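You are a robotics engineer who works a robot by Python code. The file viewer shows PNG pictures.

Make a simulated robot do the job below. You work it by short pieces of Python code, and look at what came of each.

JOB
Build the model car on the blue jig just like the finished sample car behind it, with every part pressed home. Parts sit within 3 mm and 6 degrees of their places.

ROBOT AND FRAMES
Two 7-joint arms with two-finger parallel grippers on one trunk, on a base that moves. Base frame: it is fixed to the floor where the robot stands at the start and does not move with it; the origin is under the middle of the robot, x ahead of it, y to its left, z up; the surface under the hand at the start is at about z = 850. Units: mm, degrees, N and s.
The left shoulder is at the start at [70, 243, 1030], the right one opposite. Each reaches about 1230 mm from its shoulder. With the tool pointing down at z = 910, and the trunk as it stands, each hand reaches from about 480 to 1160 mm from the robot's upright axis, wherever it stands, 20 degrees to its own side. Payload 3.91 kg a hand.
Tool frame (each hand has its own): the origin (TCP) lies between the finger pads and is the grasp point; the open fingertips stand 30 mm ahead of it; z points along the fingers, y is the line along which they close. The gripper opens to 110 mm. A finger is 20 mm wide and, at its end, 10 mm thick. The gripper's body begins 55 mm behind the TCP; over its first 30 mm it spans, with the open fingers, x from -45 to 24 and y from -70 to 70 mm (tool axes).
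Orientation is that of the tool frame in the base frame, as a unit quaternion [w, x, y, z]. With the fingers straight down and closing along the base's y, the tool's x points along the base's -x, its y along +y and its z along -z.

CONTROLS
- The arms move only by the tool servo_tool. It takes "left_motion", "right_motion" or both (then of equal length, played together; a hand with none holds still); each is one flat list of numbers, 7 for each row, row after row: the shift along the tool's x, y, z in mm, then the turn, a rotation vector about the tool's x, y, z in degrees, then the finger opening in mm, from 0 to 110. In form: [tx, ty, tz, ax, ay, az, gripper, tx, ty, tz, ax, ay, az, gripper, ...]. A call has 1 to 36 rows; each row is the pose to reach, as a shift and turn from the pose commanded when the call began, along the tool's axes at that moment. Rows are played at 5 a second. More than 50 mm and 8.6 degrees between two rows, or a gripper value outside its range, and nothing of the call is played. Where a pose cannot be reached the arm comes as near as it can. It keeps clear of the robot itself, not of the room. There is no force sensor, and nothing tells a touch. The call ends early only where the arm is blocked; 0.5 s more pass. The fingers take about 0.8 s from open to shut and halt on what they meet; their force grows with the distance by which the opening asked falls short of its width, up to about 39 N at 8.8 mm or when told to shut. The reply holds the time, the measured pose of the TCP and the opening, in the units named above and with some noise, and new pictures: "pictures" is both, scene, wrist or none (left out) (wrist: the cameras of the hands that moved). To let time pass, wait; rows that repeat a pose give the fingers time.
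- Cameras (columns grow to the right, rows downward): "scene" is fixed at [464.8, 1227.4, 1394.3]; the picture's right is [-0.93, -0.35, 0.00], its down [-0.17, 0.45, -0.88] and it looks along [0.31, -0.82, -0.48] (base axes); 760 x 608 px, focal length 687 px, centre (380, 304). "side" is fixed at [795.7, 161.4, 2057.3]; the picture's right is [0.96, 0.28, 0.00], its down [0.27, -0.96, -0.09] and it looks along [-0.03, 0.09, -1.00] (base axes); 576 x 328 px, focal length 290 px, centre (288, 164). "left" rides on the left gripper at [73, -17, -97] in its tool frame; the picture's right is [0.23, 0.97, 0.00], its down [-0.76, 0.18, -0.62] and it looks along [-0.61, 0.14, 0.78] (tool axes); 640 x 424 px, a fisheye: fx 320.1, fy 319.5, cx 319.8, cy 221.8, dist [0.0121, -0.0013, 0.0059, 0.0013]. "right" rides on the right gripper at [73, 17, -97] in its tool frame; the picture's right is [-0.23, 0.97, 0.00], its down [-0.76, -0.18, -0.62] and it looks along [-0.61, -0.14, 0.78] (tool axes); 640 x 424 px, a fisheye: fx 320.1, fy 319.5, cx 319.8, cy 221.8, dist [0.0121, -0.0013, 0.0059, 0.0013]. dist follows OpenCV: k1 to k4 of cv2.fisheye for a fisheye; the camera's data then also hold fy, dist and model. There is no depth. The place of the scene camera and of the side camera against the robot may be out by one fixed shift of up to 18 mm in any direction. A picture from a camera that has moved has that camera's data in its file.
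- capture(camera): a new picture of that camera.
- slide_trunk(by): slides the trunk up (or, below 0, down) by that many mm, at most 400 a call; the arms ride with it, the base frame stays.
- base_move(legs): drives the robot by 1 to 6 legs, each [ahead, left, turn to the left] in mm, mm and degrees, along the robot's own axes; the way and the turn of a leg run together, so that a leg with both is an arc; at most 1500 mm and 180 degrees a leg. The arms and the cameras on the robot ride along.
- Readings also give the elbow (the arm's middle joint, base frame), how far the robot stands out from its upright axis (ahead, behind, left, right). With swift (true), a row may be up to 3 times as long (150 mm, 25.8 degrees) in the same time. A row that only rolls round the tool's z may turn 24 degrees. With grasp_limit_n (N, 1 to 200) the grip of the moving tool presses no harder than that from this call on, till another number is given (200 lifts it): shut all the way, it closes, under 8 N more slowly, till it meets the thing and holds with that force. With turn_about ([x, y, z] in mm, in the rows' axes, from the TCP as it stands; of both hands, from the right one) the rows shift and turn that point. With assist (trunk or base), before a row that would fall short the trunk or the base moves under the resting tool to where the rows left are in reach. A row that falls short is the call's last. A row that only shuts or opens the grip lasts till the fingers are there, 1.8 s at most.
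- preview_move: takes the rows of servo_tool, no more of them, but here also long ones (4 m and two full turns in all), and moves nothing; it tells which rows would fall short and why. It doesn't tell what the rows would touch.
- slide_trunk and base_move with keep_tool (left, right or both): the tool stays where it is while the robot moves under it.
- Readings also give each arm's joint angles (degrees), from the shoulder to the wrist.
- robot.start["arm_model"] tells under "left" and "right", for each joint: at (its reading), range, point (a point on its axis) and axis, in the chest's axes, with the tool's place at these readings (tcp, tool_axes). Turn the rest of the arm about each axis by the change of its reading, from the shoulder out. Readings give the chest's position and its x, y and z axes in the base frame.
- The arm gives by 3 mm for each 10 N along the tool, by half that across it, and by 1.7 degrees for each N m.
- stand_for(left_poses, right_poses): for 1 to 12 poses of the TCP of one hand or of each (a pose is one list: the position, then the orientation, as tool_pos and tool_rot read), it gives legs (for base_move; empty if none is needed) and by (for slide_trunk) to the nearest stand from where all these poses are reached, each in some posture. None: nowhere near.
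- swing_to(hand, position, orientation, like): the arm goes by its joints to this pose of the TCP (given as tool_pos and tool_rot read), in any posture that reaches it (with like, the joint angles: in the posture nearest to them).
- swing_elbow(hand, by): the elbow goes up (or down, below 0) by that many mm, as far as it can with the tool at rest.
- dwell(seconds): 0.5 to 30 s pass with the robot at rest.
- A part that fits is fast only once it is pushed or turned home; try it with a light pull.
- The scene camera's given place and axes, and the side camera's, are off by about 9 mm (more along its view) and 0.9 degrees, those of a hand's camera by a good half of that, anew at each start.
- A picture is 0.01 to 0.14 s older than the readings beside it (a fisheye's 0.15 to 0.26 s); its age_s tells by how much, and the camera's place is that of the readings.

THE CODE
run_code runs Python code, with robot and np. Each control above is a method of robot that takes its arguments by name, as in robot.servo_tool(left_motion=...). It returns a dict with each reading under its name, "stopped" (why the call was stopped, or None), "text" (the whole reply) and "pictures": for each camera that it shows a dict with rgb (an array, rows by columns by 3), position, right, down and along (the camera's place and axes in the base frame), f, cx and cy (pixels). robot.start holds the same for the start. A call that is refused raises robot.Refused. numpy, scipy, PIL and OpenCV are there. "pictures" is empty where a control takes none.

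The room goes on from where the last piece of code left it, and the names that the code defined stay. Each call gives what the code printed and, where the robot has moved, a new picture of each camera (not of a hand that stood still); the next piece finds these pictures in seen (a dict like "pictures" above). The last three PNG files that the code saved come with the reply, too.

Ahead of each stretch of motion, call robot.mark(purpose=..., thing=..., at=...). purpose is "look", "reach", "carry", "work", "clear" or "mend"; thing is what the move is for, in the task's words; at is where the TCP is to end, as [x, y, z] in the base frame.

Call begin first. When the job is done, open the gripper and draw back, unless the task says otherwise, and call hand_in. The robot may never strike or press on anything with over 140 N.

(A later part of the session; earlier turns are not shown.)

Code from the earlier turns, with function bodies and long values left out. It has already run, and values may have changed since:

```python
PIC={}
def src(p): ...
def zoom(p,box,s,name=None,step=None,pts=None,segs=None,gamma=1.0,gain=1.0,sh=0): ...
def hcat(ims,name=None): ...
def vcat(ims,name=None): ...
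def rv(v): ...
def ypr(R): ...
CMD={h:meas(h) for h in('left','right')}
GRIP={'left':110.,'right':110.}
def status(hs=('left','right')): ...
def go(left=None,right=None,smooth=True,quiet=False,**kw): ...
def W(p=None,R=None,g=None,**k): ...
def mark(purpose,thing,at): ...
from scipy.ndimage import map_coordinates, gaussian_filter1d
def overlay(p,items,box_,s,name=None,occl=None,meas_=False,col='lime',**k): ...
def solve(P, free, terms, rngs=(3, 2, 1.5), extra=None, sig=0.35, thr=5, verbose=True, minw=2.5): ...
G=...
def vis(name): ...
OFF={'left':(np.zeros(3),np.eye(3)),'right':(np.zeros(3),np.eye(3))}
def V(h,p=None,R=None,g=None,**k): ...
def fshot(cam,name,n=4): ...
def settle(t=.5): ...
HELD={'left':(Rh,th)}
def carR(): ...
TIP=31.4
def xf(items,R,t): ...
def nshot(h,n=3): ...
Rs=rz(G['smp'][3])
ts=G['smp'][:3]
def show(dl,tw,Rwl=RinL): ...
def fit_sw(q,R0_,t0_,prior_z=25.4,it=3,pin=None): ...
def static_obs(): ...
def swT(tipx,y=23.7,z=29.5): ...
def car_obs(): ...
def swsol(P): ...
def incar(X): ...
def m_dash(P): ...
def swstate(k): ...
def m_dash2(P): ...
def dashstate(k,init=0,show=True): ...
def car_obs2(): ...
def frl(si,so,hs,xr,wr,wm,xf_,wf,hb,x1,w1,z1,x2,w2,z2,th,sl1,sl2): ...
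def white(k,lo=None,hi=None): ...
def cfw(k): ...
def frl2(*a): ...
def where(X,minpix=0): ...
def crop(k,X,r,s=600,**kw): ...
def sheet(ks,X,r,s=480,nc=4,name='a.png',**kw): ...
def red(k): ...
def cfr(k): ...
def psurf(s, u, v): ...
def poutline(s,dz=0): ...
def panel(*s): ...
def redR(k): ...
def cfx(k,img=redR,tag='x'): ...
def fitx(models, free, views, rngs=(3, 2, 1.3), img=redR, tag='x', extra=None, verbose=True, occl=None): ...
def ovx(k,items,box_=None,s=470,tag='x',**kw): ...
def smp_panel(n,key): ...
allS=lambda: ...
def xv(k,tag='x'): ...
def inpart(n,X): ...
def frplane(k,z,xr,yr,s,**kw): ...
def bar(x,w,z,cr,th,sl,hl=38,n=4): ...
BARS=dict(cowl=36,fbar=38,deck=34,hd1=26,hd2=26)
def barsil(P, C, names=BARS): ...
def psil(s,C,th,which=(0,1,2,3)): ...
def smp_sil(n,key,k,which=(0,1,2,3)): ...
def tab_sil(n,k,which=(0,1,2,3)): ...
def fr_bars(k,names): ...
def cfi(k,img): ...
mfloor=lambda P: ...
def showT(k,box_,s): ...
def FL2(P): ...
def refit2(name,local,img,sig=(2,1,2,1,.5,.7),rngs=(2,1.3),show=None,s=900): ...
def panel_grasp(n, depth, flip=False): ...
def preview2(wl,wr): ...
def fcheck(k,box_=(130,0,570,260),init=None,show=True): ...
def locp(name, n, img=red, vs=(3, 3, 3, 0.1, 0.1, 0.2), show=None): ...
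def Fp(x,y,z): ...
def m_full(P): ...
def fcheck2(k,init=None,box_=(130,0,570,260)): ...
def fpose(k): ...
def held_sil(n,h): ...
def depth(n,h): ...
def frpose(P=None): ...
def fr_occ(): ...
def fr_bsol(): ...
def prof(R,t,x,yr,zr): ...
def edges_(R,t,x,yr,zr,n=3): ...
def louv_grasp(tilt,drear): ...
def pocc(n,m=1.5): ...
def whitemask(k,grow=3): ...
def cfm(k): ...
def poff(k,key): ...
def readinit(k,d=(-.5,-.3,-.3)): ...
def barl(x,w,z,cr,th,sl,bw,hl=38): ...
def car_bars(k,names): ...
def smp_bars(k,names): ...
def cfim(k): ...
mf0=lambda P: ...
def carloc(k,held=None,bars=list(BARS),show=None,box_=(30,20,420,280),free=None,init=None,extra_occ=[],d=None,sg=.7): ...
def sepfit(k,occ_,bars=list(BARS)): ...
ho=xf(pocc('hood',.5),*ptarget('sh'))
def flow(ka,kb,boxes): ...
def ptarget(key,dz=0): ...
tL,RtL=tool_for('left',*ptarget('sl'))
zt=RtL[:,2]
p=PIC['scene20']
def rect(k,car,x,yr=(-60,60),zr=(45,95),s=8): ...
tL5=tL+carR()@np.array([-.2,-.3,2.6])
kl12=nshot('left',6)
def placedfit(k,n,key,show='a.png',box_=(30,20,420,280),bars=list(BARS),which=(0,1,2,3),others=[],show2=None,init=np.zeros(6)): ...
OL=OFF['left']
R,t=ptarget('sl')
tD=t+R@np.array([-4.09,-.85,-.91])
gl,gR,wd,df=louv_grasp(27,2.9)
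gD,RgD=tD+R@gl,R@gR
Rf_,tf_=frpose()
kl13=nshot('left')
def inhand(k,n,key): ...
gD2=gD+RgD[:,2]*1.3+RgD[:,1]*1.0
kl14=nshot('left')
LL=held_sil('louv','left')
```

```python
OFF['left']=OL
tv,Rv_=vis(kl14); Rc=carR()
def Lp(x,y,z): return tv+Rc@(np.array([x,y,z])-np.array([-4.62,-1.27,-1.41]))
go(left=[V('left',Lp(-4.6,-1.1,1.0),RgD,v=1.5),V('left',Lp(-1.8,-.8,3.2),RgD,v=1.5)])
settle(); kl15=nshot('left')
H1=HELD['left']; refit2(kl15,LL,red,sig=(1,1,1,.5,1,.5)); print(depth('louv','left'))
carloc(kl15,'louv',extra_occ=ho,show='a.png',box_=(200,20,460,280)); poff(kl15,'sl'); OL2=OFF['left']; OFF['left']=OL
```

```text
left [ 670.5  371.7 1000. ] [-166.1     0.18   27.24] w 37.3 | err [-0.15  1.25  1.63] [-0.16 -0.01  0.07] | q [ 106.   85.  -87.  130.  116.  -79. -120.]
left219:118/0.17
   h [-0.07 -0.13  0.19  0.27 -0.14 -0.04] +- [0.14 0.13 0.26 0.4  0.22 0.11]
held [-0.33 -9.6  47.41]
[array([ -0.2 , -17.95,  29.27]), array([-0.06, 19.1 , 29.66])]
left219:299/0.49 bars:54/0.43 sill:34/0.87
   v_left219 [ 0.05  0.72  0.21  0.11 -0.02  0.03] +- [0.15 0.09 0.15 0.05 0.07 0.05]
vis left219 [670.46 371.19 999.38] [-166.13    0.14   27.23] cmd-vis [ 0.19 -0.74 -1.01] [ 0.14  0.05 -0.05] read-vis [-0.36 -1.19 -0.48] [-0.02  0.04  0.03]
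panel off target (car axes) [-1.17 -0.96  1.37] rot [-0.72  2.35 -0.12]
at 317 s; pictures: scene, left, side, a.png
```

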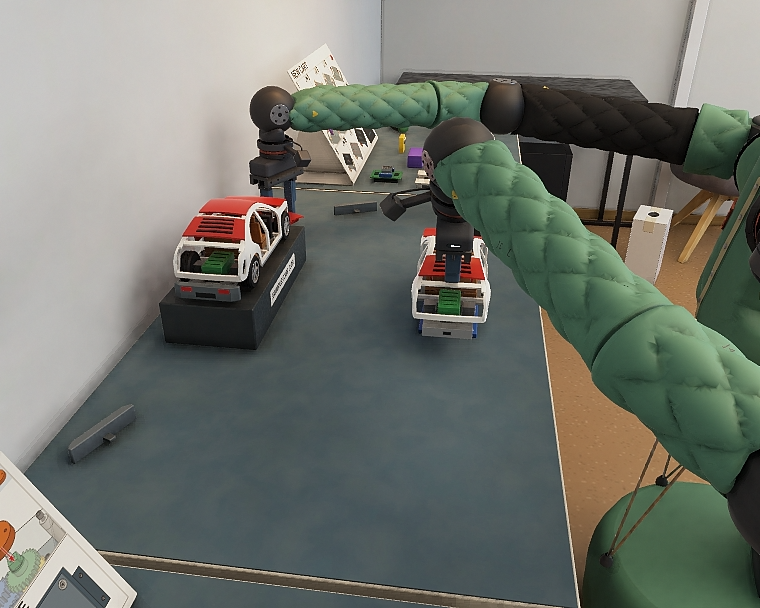

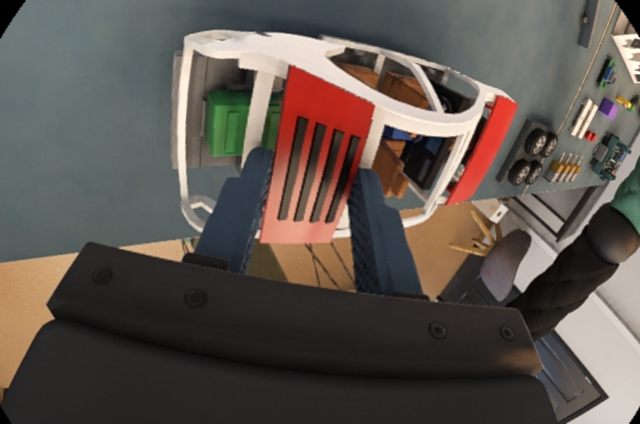

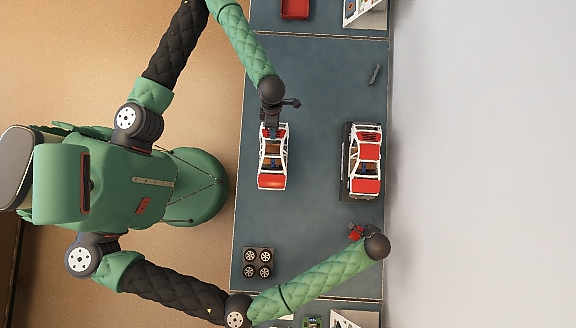

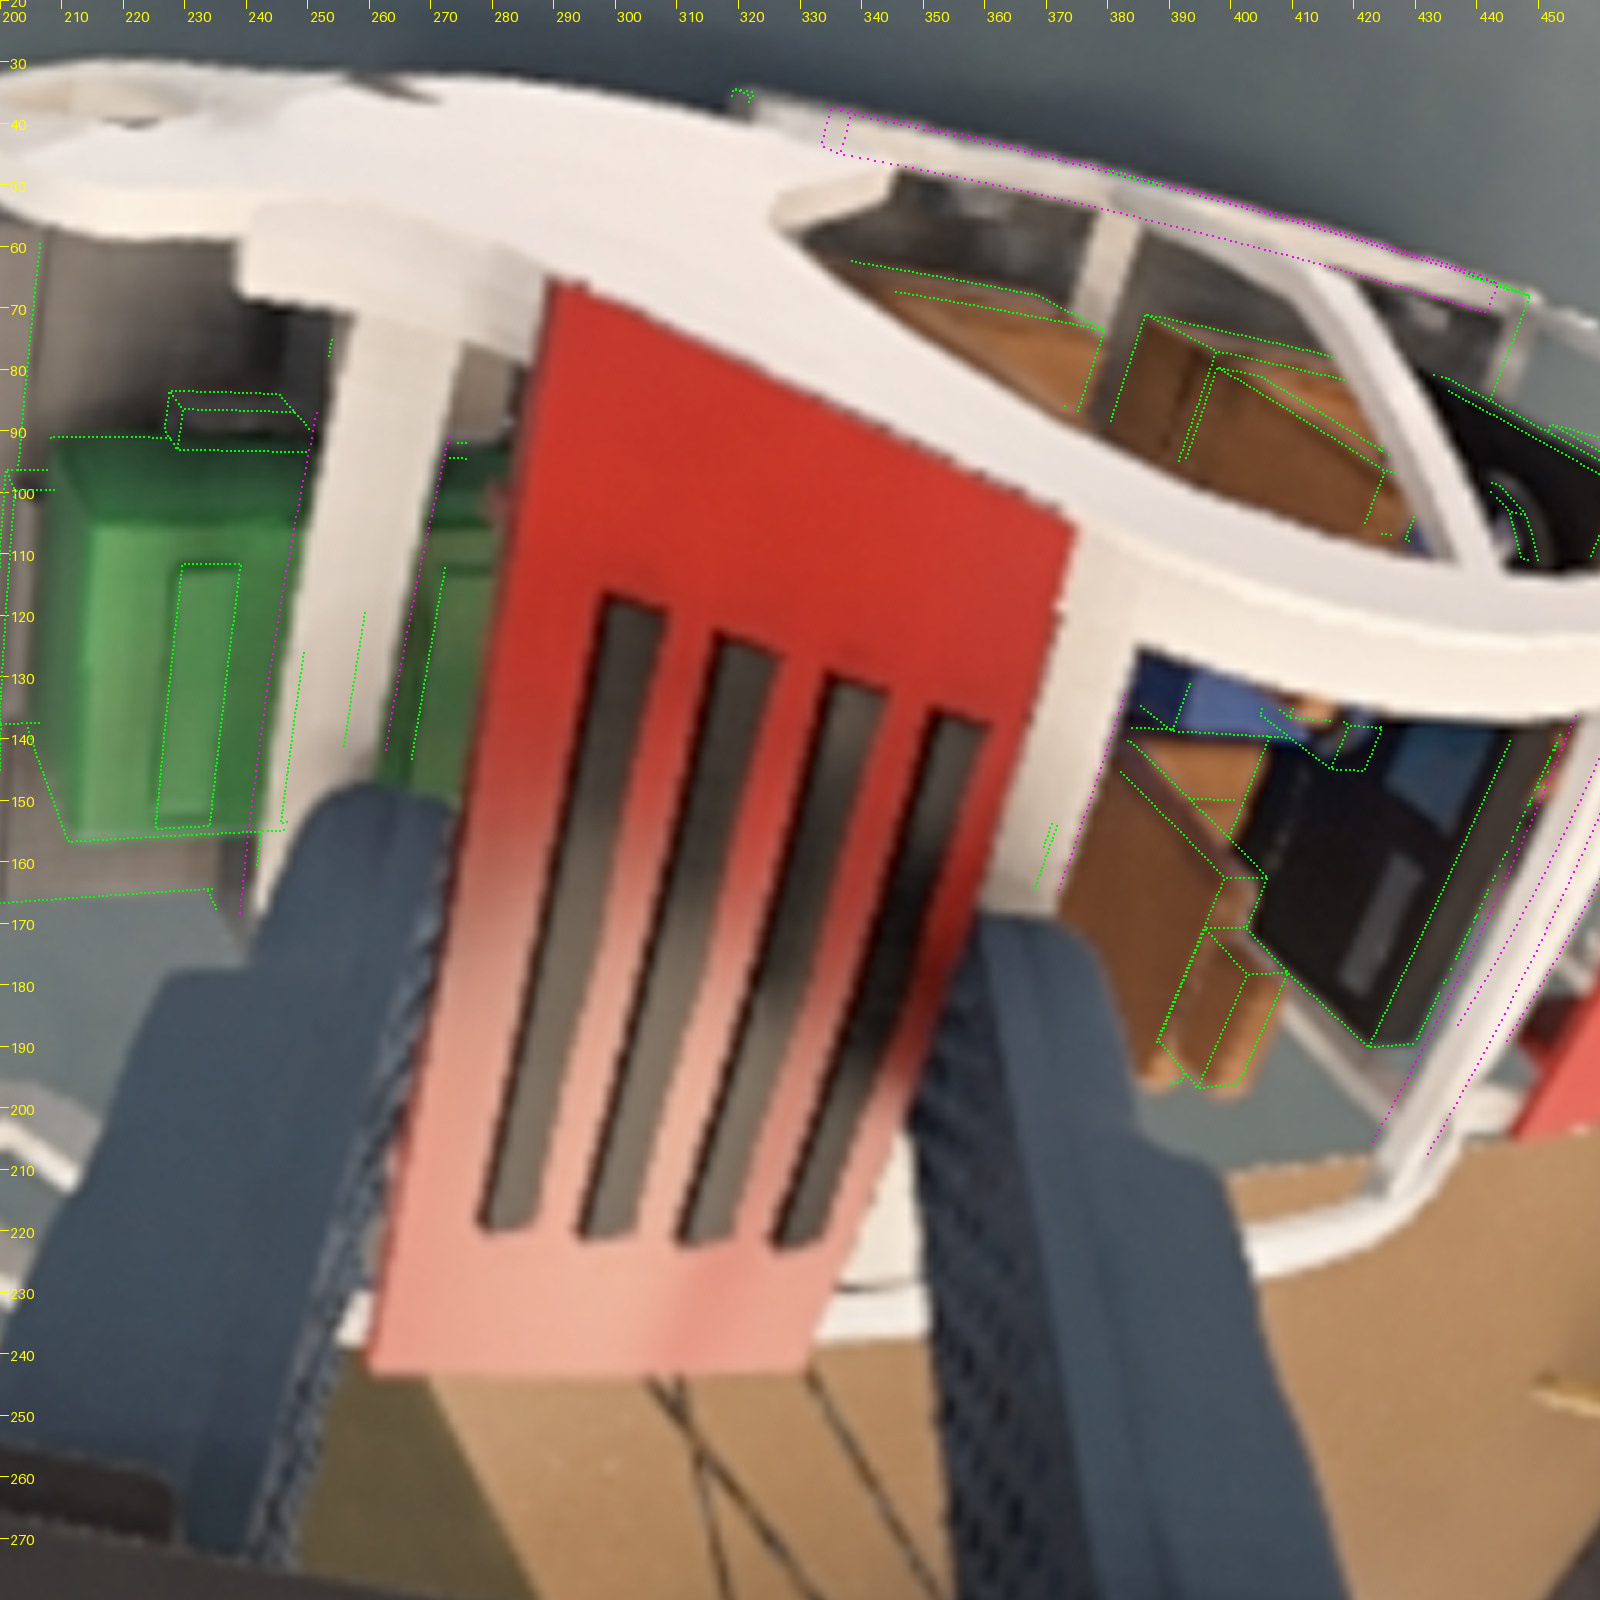

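```python
def gap(k):
    global p
    p=PIC[k]; out=[]
    for R,t in((carR(),G['car'][:3]),(Rs,ts)):
        v=[]
        for yr in((-24,-16),(16,24)):
            zs,a=prof(R,t,-103,yr,(50,70)); w=a.min(1); r=a[:,0]-(a[:,1]+a[:,2])/2
            gw=-gaussian_filter1d(w,4,order=1); d=zs[np.argmax(gw*(zs<58))]
            # first slat's lower edge
            zs2,a2=prof(R,t,-103,yr,(62,74)); g2=-gaussian_filter1d(a2[:,0],4,order=1); s=zs2[np.argmax(g2*(zs2>d+9.5))]
            v.append((round(d,1),round(s-d,1)))
        out.append(v)
    print(k,'car',out[0],'sample',out[1])
fshot('scene','scene24',6)
pc,Rc_=CMD['left']; Rc=carR()
mark('work','louvre',pc-[0,0,1])
c0=pc+Rc@np.array([-1.0,0,-1.5])
go(left=[W(pc+Rc@np.array([-1.0,0,0]),Rc_,n=1.5),W(c0,Rc_,n=1.5),W(c0+Rc@np.array([1.6,0,-5.5]),Rc_,v=1.5)],grasp_limit_n=30)
settle(); kl16=nshot('left'); fshot('scene','scene25',6)
for k in('scene20','scene21','scene23','scene24','scene25'): gap(k)
refit2(kl16,LL,red,sig=(1,1,1,.5,1,.5),show=(200,20,460,280),s=1000); print(depth('louv','left'))
carloc(kl16,'louv',extra_occ=ho); poff(kl16,'sl'); OFF['left']=OL
```

```text
left [670.8 372.2 998. ] [-166.13   -0.14   27.64] w 37.1 | err [0.01 2.33 6.63] [-0.48 -0.41  0.05] | q [ 107.   85.  -90.  130.  116.  -78. -120.]
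scene20 car [(np.float64(54.0), np.float64(15.6)), (np.float64(54.1), np.float64(15.2))] sample [(np.float64(54.4), np.float64(14.9)), (np.float64(55.1), np.float64(14.1))]
scene21 car [(np.float64(53.9), np.float64(15.4)), (np.float64(53.8), np.float64(15.1))] sample [(np.float64(54.4), np.float64(14.9)), (np.float64(55.0), np.float64(14.2))]
scene23 car [(np.float64(54.0), np.float64(11.2)), (np.float64(54.0), np.float64(11.3))] sample [(np.float64(54.4), np.float64(14.9)), (np.float64(55.0), np.float64(14.2))]
scene24 car [(np.float64(54.1), np.float64(15.7)), (np.float64(54.1), np.float64(15.0))] sample [(np.float64(54.4), np.float64(14.9)), (np.float64(55.0), np.float64(14.2))]
scene25 car [(np.float64(52.3), np.float64(15.9)), (np.float64(52.2), np.float64(15.9))] sample [(np.float64(54.4), np.float64(14.9)), (np.float64(55.0), np.float64(14.2))]
left220:123/0.17
   h [ 0.15 -0.05 -0.62 -0.26  0.   -0.03] +- [0.15 0.12 0.26 0.4  0.22 0.11]
held [-0.19 -9.64 46.78]
[array([ -0.06, -18.08,  28.69]), array([ 0.1 , 18.98, 28.91])]
left220:297/0.86 bars:118/0.40 sill:39/1.02
   v_left220 [-0.58  0.31  0.14 -0.05  0.    0.13] +- [0.15 0.09 0.13 0.05 0.07 0.05]
vis left220 [669.95 372.07 997.16] [-166.06   -0.19   27.59] cmd-vis [ 0.84 -2.2  -5.79] [ 0.41  0.45 -0.11] read-vis [0.85 0.13 0.74] [ 0.05  0.05 -0.06]
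panel off target (car axes) [-2.18 -0.82 -0.24] rot [-0.41  1.73 -0.02]
at 320 s; pictures: scene, side, a.png
```

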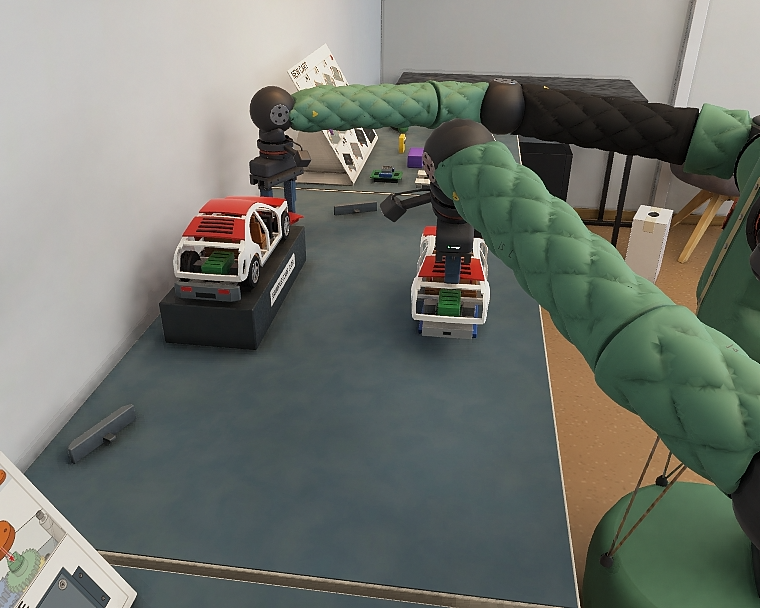

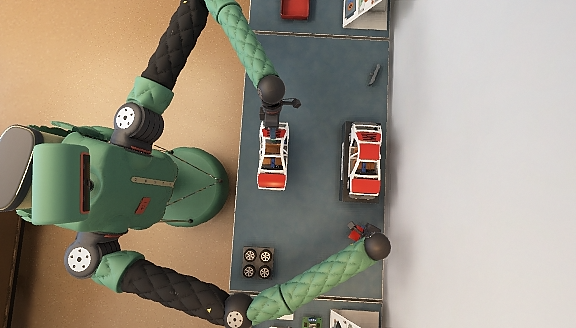

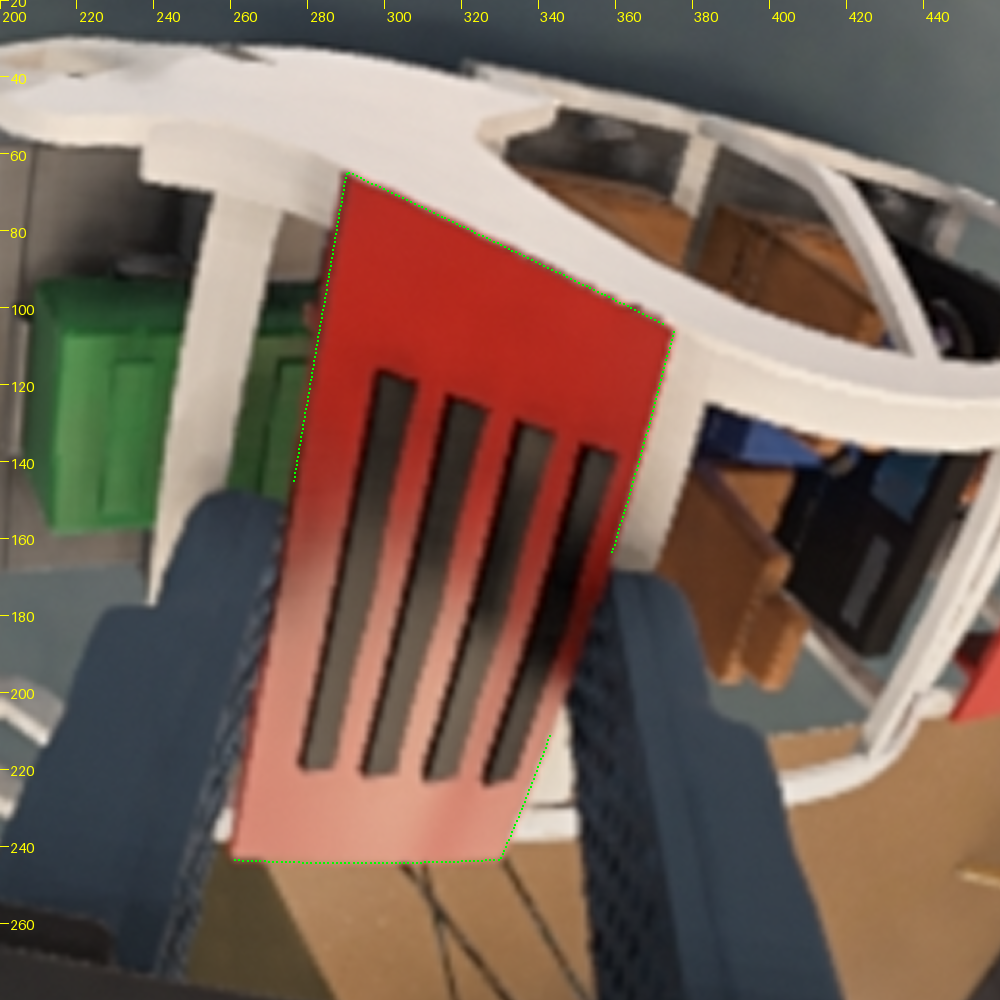

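```python
go(left=[W(pc+[0,0,-1.5],Rc_,v=2.5)])
settle(); kl17=nshot('left'); fshot('scene','scene26',6); gap('scene26')
go(left=[W(pc+[0,0,1.2],Rc_,v=1.5)])
settle(); kl18=nshot('left'); fshot('scene','scene27',6); gap('scene27')
for a in('scene25','scene26','scene27'): print(a); flow('scene23',a,[(410,305,492,325),(470,225,492,245),(415,322,485,345)])
hcat([zoom(PIC[k],(405,220,500,345),5) for k in('scene23','scene25','scene26','scene27')],'a.png')
```

```text
left [670.5 371.  998. ] [-166.29   -0.01   27.04] w 37.1 | err [-0.15  0.55  1.13] [ 0.08 -0.15 -0.11] | q [ 107.   85.  -89.  130.  116.  -79. -120.]
scene26 car [(np.float64(53.9), np.float64(15.8)), (np.float64(54.0), np.float64(15.3))] sample [(np.float64(54.4), np.float64(14.9)), (np.float64(55.0), np.float64(14.2))]
left [ 672.7  369.8 1000.1] [-166.2     0.12   27.02] w 37.1 | err [ 2.05 -0.65  0.53] [ 0.06 -0.01 -0.03] | q [ 107.   84.  -89.  130.  116.  -79. -120.]
scene27 car [(np.float64(55.7), np.float64(15.7)), (np.float64(55.7), np.float64(15.6))] sample [(np.float64(54.4), np.float64(14.9)), (np.float64(55.0), np.float64(14.2))]
scene25
(410, 305) [-0.5  1.3] 0.981
(470, 225) [-0.68  0.31] 0.793
(415, 322) [-0.07  0.99] 0.869
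scene26
(410, 305) [-0.77  0.13] 0.989
(470, 225) [-1.22  0.14] 0.854
(415, 322) [-0.04  0.08] 0.988
scene27
(410, 305) [-0.78 -1.07] 0.989
(470, 225) [-1.49 -0.46] 0.877
(415, 322) [0.   0.06] 0.962
at 322 s; pictures: scene, side, a.png
```

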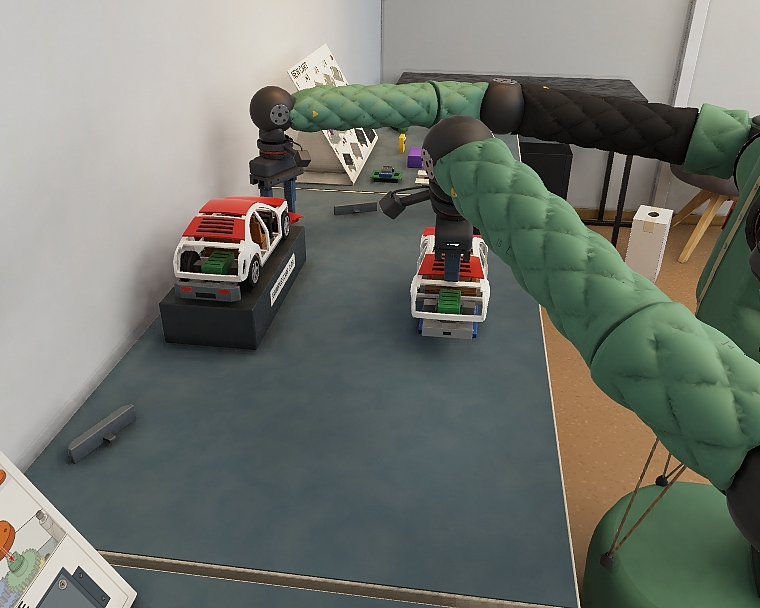

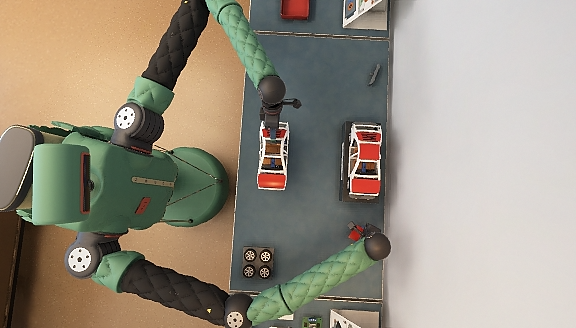

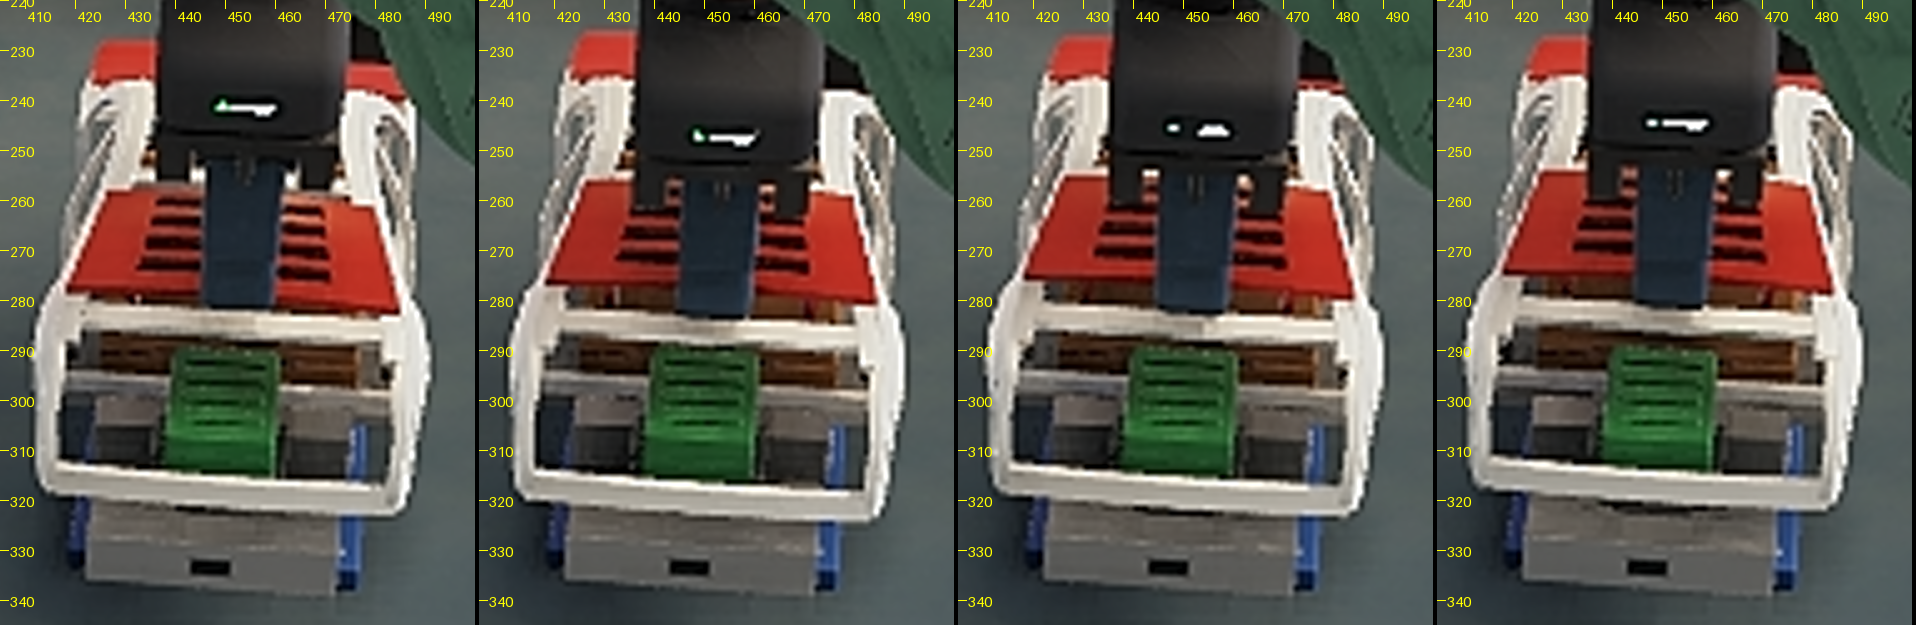

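```python
import inspect
status()
print(CMD,GRIP,OFF)
print(pc,ypr(Rc_))
```

```text
left [ 672.7  369.8 1000.2] [-166.21    0.14   27.13] w 37.1 | err [ 2.05 -0.65  0.63] [-0.05 -0.03 -0.03] | q [ 107.   84.  -89.  130.  116.  -79. -120.]
right [1115.2   76.7  907. ] [-11.36  -0.15   0.33] w 55.9 | err [ 1.84 -1.84  2.33] [ 0.04  0.   -0.23] | q [  94.    6.  -88.   53.  -88.   93. -122.]
{'left': (array([670.65, 370.45, 999.57]), array([[ 0.97,  0.21,  0.11],
       [ 0.24, -0.86, -0.44],
       [-0.  ,  0.46, -0.89]])), 'right': (array([1113.36,   78.54,  904.67]), array([[-0.98,  0.19, -0.  ],
       [ 0.19,  0.98,  0.01],
       [ 0.  ,  0.01, -1.  ]]))} {'left': np.float64(0.0), 'right': np.float64(0.0)} {'left': (array([ 0.3, -1.1, -2.7]), array([[ 1.,  0.,  0.],
       [-0.,  1.,  0.],
       [-0., -0.,  1.]])), 'right': (array([ 1.42, -0.98, -2.01]), array([[ 1.,  0.,  0.],
       [-0.,  1., -0.],
       [-0.,  0.,  1.]]))}
[670.65 370.45 998.37] [-166.17    0.15   27.08]
at 322 s; pictures: none, as the robot has not moved
```

```python
fshot('scene','scene28',4); fshot('side','side28',4)
from PIL import Image
a=Image.fromarray(np.uint8(np.clip(src(PIC['scene28']),0,255))).resize((1520,1216),Image.LANCZOS); a.save('a.png')
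a=Image.fromarray(np.uint8(np.clip(src(PIC['side28']),0,255))).resize((1728,984),Image.LANCZOS); a.save('b.png')
print(list(PIC.keys()))
```

```text
['scene0', 'side0', 'left0', 'right0', 'left1', 'right1', 'scene1', 'left2', 'right2', 'left3', 'left4', 'scene4', 'left5', 'left6', 'right3', 'left7', 'right4', 'scene5', 'left8', 'right5', 'scene6', 'left9', 'right6', 'scene7', 'left10', 'leftA', 'right7', 'leftB', 'left11', 'right8', 'left12', 'left13', 'right9', 'left14', 'scene8', 'left15', 'left16', 'left17', 'left18', 'left19', 'left20', 'left21', 'scene9', 'left22', 'left23', 'left24', 'left25', 'right10', 'scene10', 'right11', 'right101', 'right102', 'right103', 'right104', 'right105', 'left106', 'left107', 'right108', 'left109', 'right110', 'scene11', 'side11', 'left111', 'right112', 'left113', 'left114', 'left115', 'left116', 'left117', 'left118', 'right119', 'right120', 'left121', 'right122', 'left123', 'right124', 'left125', 'right126', 'left127', 'right128', 'left129', 'right130', 'right131', 'right132', 'right133', 'left134', 'right135', 'left136', 'right137', 'left138', 'left139', 'right140', 'left141', 'right142', 'left143', 'left144', 'left145', 'left146', 'right147', 'left148', 'left149', 'right150', 'left151', 'right152', 'left153', 'left154', 'left155', 'left156', 'right157', 'right158', 'right159', 'right160', 'right161', 'right162', 'right163', 'right164', 'left165', 'right166', 'left167', 'right168', 'right169', 'right170', 'right171', 'right172', 'leftAu', 'leftBu', 'left173', 'right174', 'left175', 'right176', 'left177', 'right178', 'left179', 'left180', 'left181', 'left182', 'left183', 'right184', 'scene12', 'left185', 'right186', 'left187', 'right188', 'left189', 'right190', 'left191', 'right192', 'right193', 'right194', 'right195', 'right196', 'scene13',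 'right197', 'right198', 'scene14', 'right199', 'right200', 'scene15', 'right201', 'scene16', 'right202', 'scene17', 'right203', 'scene18', 'right204', 'scene19', 'left205', 'right206', 'left207', 'right208', 'left209', 'right210', 'left211', 'left212', 'right213', 'scene20', 'left214', 'scene21', 'left215', 'scene22', 'left216', 'scene23', 'left217', 'left218', 'left219', 'scene24', 'left220', 'scene25', 'left221', 'scene26', 'left222', 'scene27', 'scene28', 'side28']
at 322 s; pictures: a.png, b.png
```

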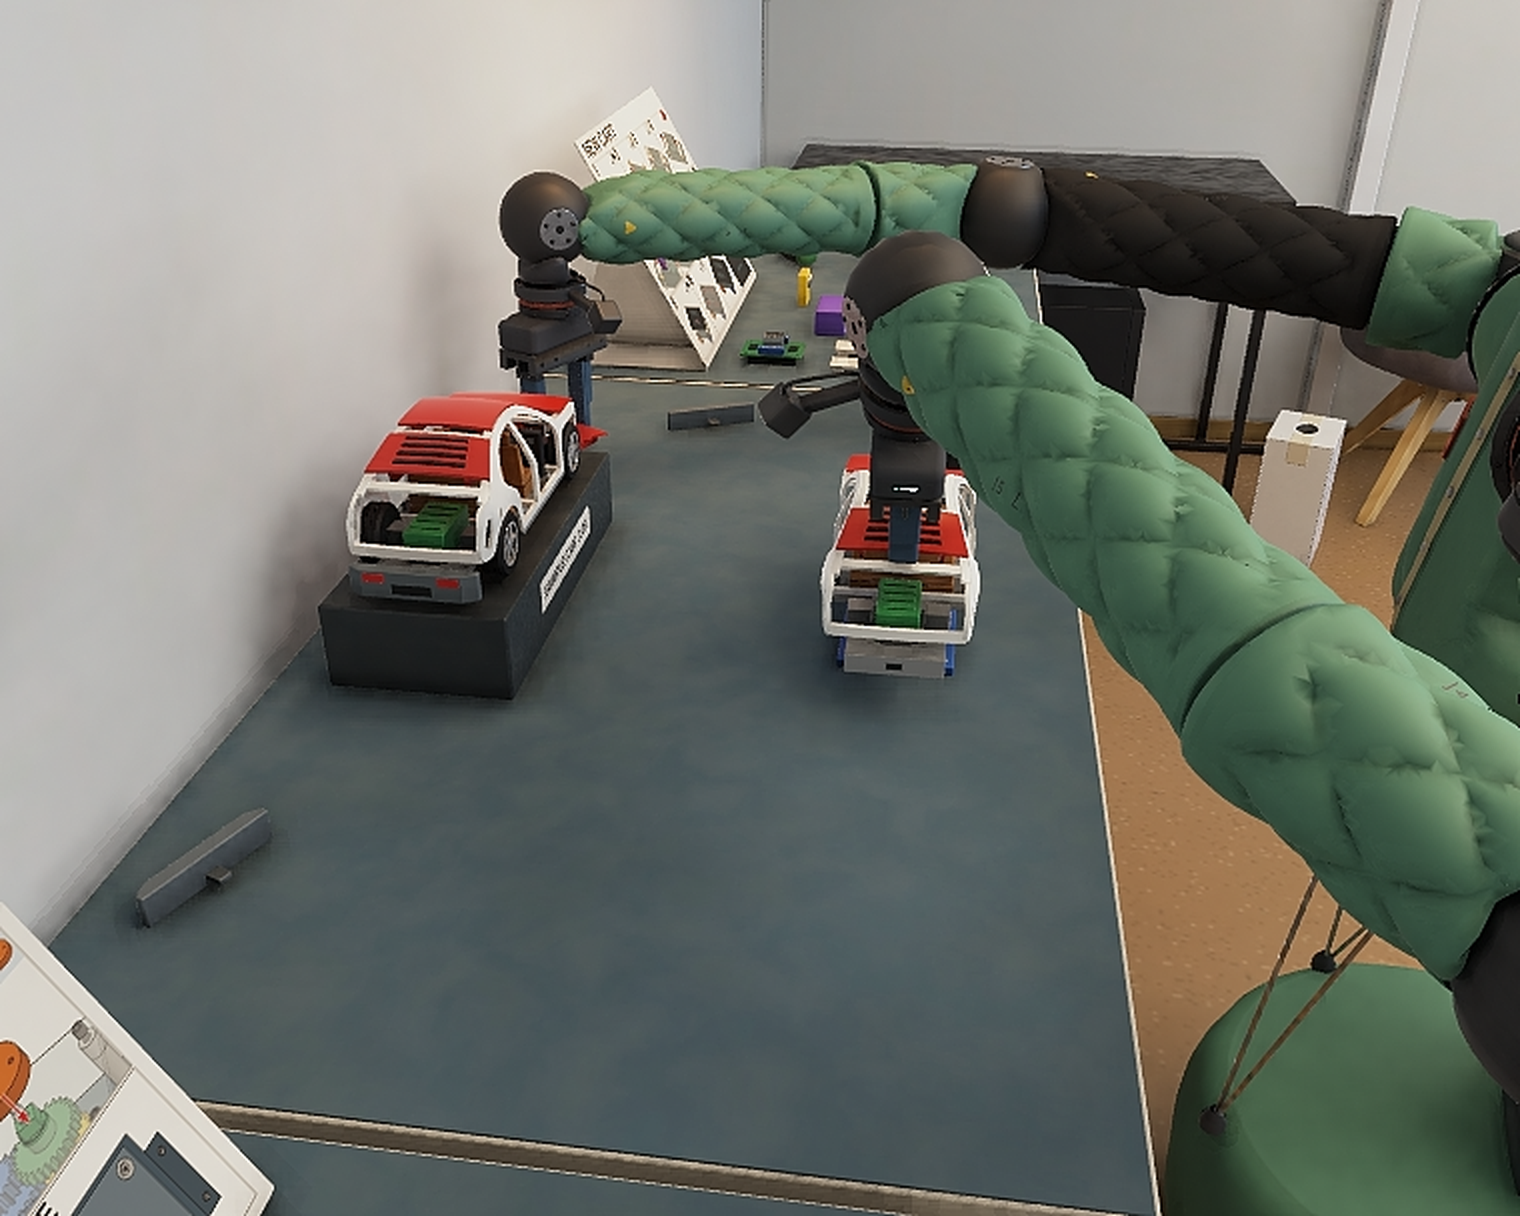

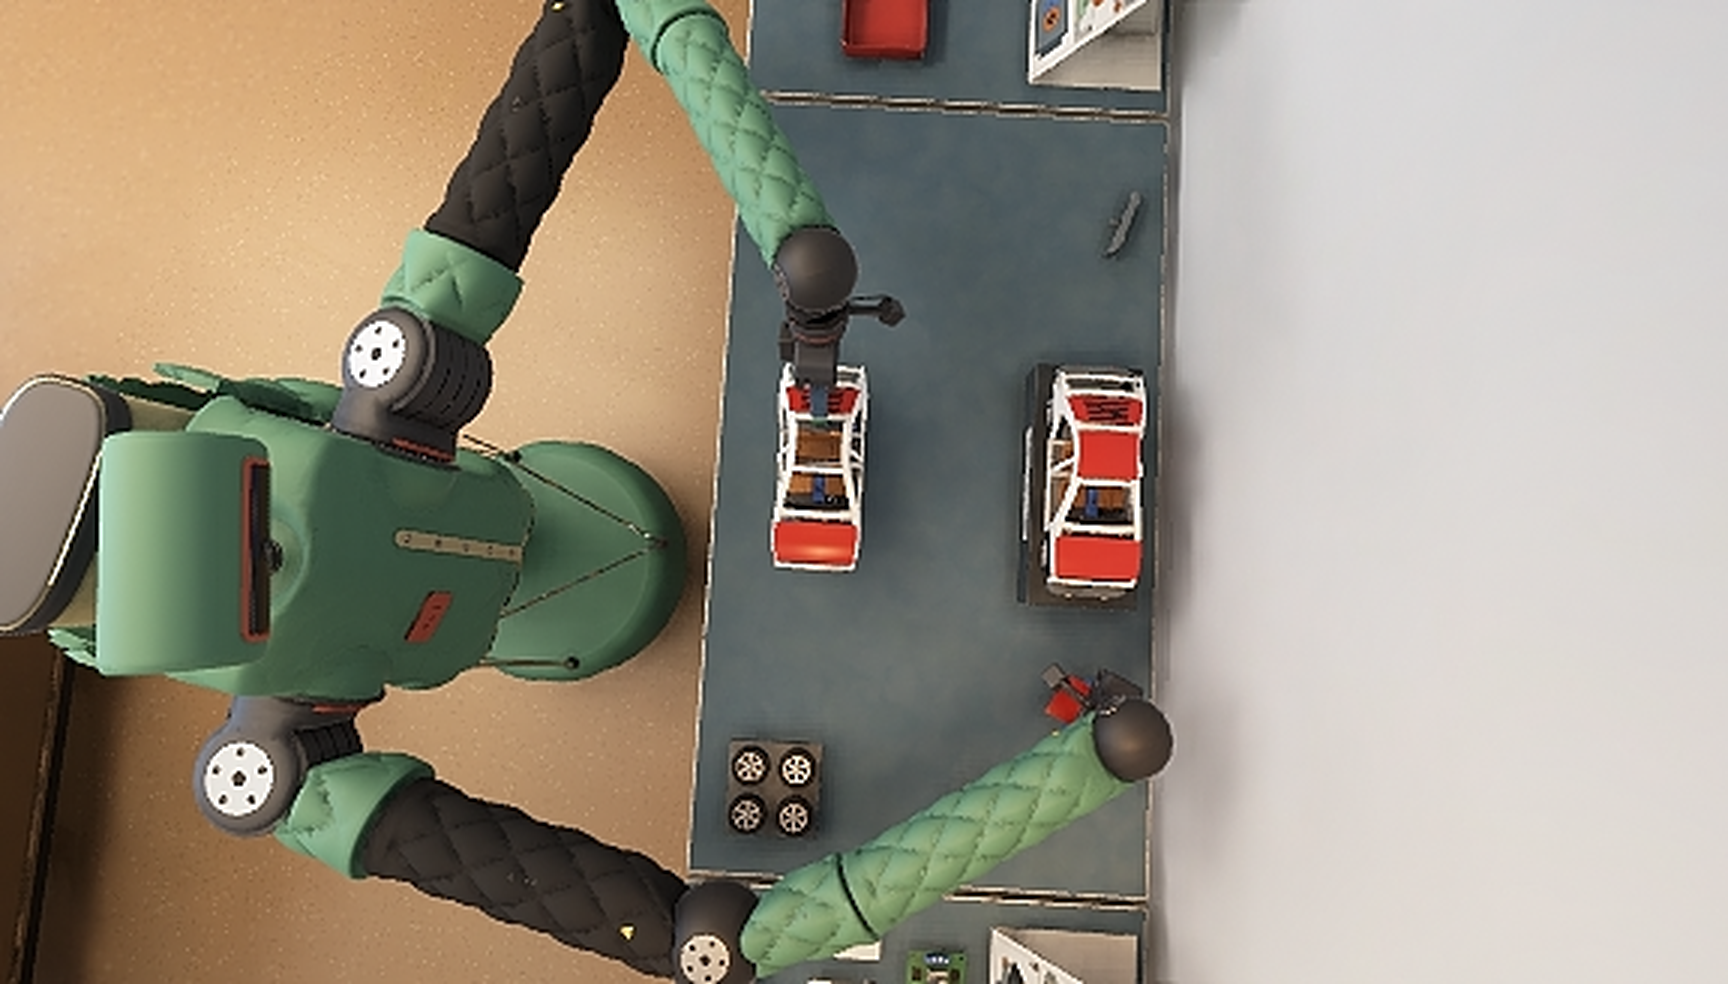

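```python
print(G['tz'])
for X in ([1015,740,858],[1018,-82,858]):
    w=where(X); print([(a,b,tuple(d)) for a,b,c,d in w[:14]])
ks=[b for a,b,c,d in where([1015,740,858])[:8]]
sheet(ks,[1015,740,858],70,name='a.png',gamma=.7)
ks=[b for a,b,c,d in where([1018,-82,858])[:12]]
sheet(ks,[1018,-82,858],70,name='b.png',gamma=.7)
```

```text
[849.39]
[(np.float64(0.7), 'left106', (np.float64(844.0), np.float64(713.0), np.float64(998.0))), (np.float64(0.7), 'left107', (np.float64(845.0), np.float64(713.0), np.float64(1002.0))), (np.float64(0.84), 'left25', (np.float64(843.0), np.float64(718.0), np.float64(1064.0))), (np.float64(1.35), 'scene0', (np.float64(448.0), np.float64(1233.0), np.float64(1405.0))), (np.float64(1.35), 'scene1', (np.float64(448.0), np.float64(1233.0), np.float64(1405.0))), (np.float64(1.35), 'scene4', (np.float64(448.0), np.float64(1233.0), np.float64(1405.0))), (np.float64(1.35), 'scene5', (np.float64(448.0), np.float64(1233.0), np.float64(1405.0))), (np.float64(1.35), 'scene6', (np.float64(448.0), np.float64(1233.0), np.float64(1405.0))), (np.float64(1.35), 'scene7', (np.float64(448.0), np.float64(1233.0), np.float64(1405.0))), (np.float64(1.35), 'scene8', (np.float64(448.0), np.float64(1233.0), np.float64(1405.0))), (np.float64(1.35), 'scene9', (np.float64(448.0), np.float64(1233.0), np.float64(1405.0))), (np.float64(1.35), 'scene10', (np.float64(448.0), np.float64(1233.0), np.float64(1405.0))), (np.float64(1.35), 'scene11', (np.float64(448.0), np.float64(1233.0), np.float64(1405.0))), (np.float64(1.35), 'scene12', (np.float64(448.0), np.float64(1233.0), np.float64(1405.0)))]
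[(np.float64(0.62), 'right184', (np.float64(1041.0), np.float64(44.0), np.float64(1009.0))), (np.float64(0.63), 'right174', (np.float64(1046.0), np.float64(44.0), np.float64(1013.0))), (np.float64(0.67), 'right166', (np.float64(987.0), np.float64(76.0), np.float64(1001.0))), (np.float64(0.67), 'right168', (np.float64(987.0), np.float64(76.0), np.float64(1002.0))), (np.float64(0.68), 'right126', (np.float64(863.0), np.float64(-15.0), np.float64(994.0))), (np.float64(0.73), 'right158', (np.float64(1145.0), np.float64(56.0), np.float64(995.0))), (np.float64(0.73), 'right210', (np.float64(1041.0), np.float64(113.0), np.float64(986.0))), (np.float64(0.74), 'right208', (np.float64(1040.0), np.float64(116.0), np.float64(986.0))), (np.float64(0.77), 'right157', (np.float64(1144.0), np.float64(57.0), np.float64(1017.0))), (np.float64(0.77), 'right213', (np.float64(1042.0), np.float64(113.0), np.float64(1006.0))), (np.float64(0.8), 'right142', (np.float64(1144.0), np.float64(57.0), np.float64(1031.0))), (np.float64(0.8), 'right206', (np.float64(1039.0), np.float64(116.0), np.float64(1018.0))), (np.float64(0.81), 'right164', (np.float64(980.0), np.float64(84.0), np.float64(1054.0))), (np.float64(1.02), 'left118', (np.float64(1005.0), np.float64(177.0), np.float64(1055.0)))]
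at 322 s; pictures: a.png, b.png
```

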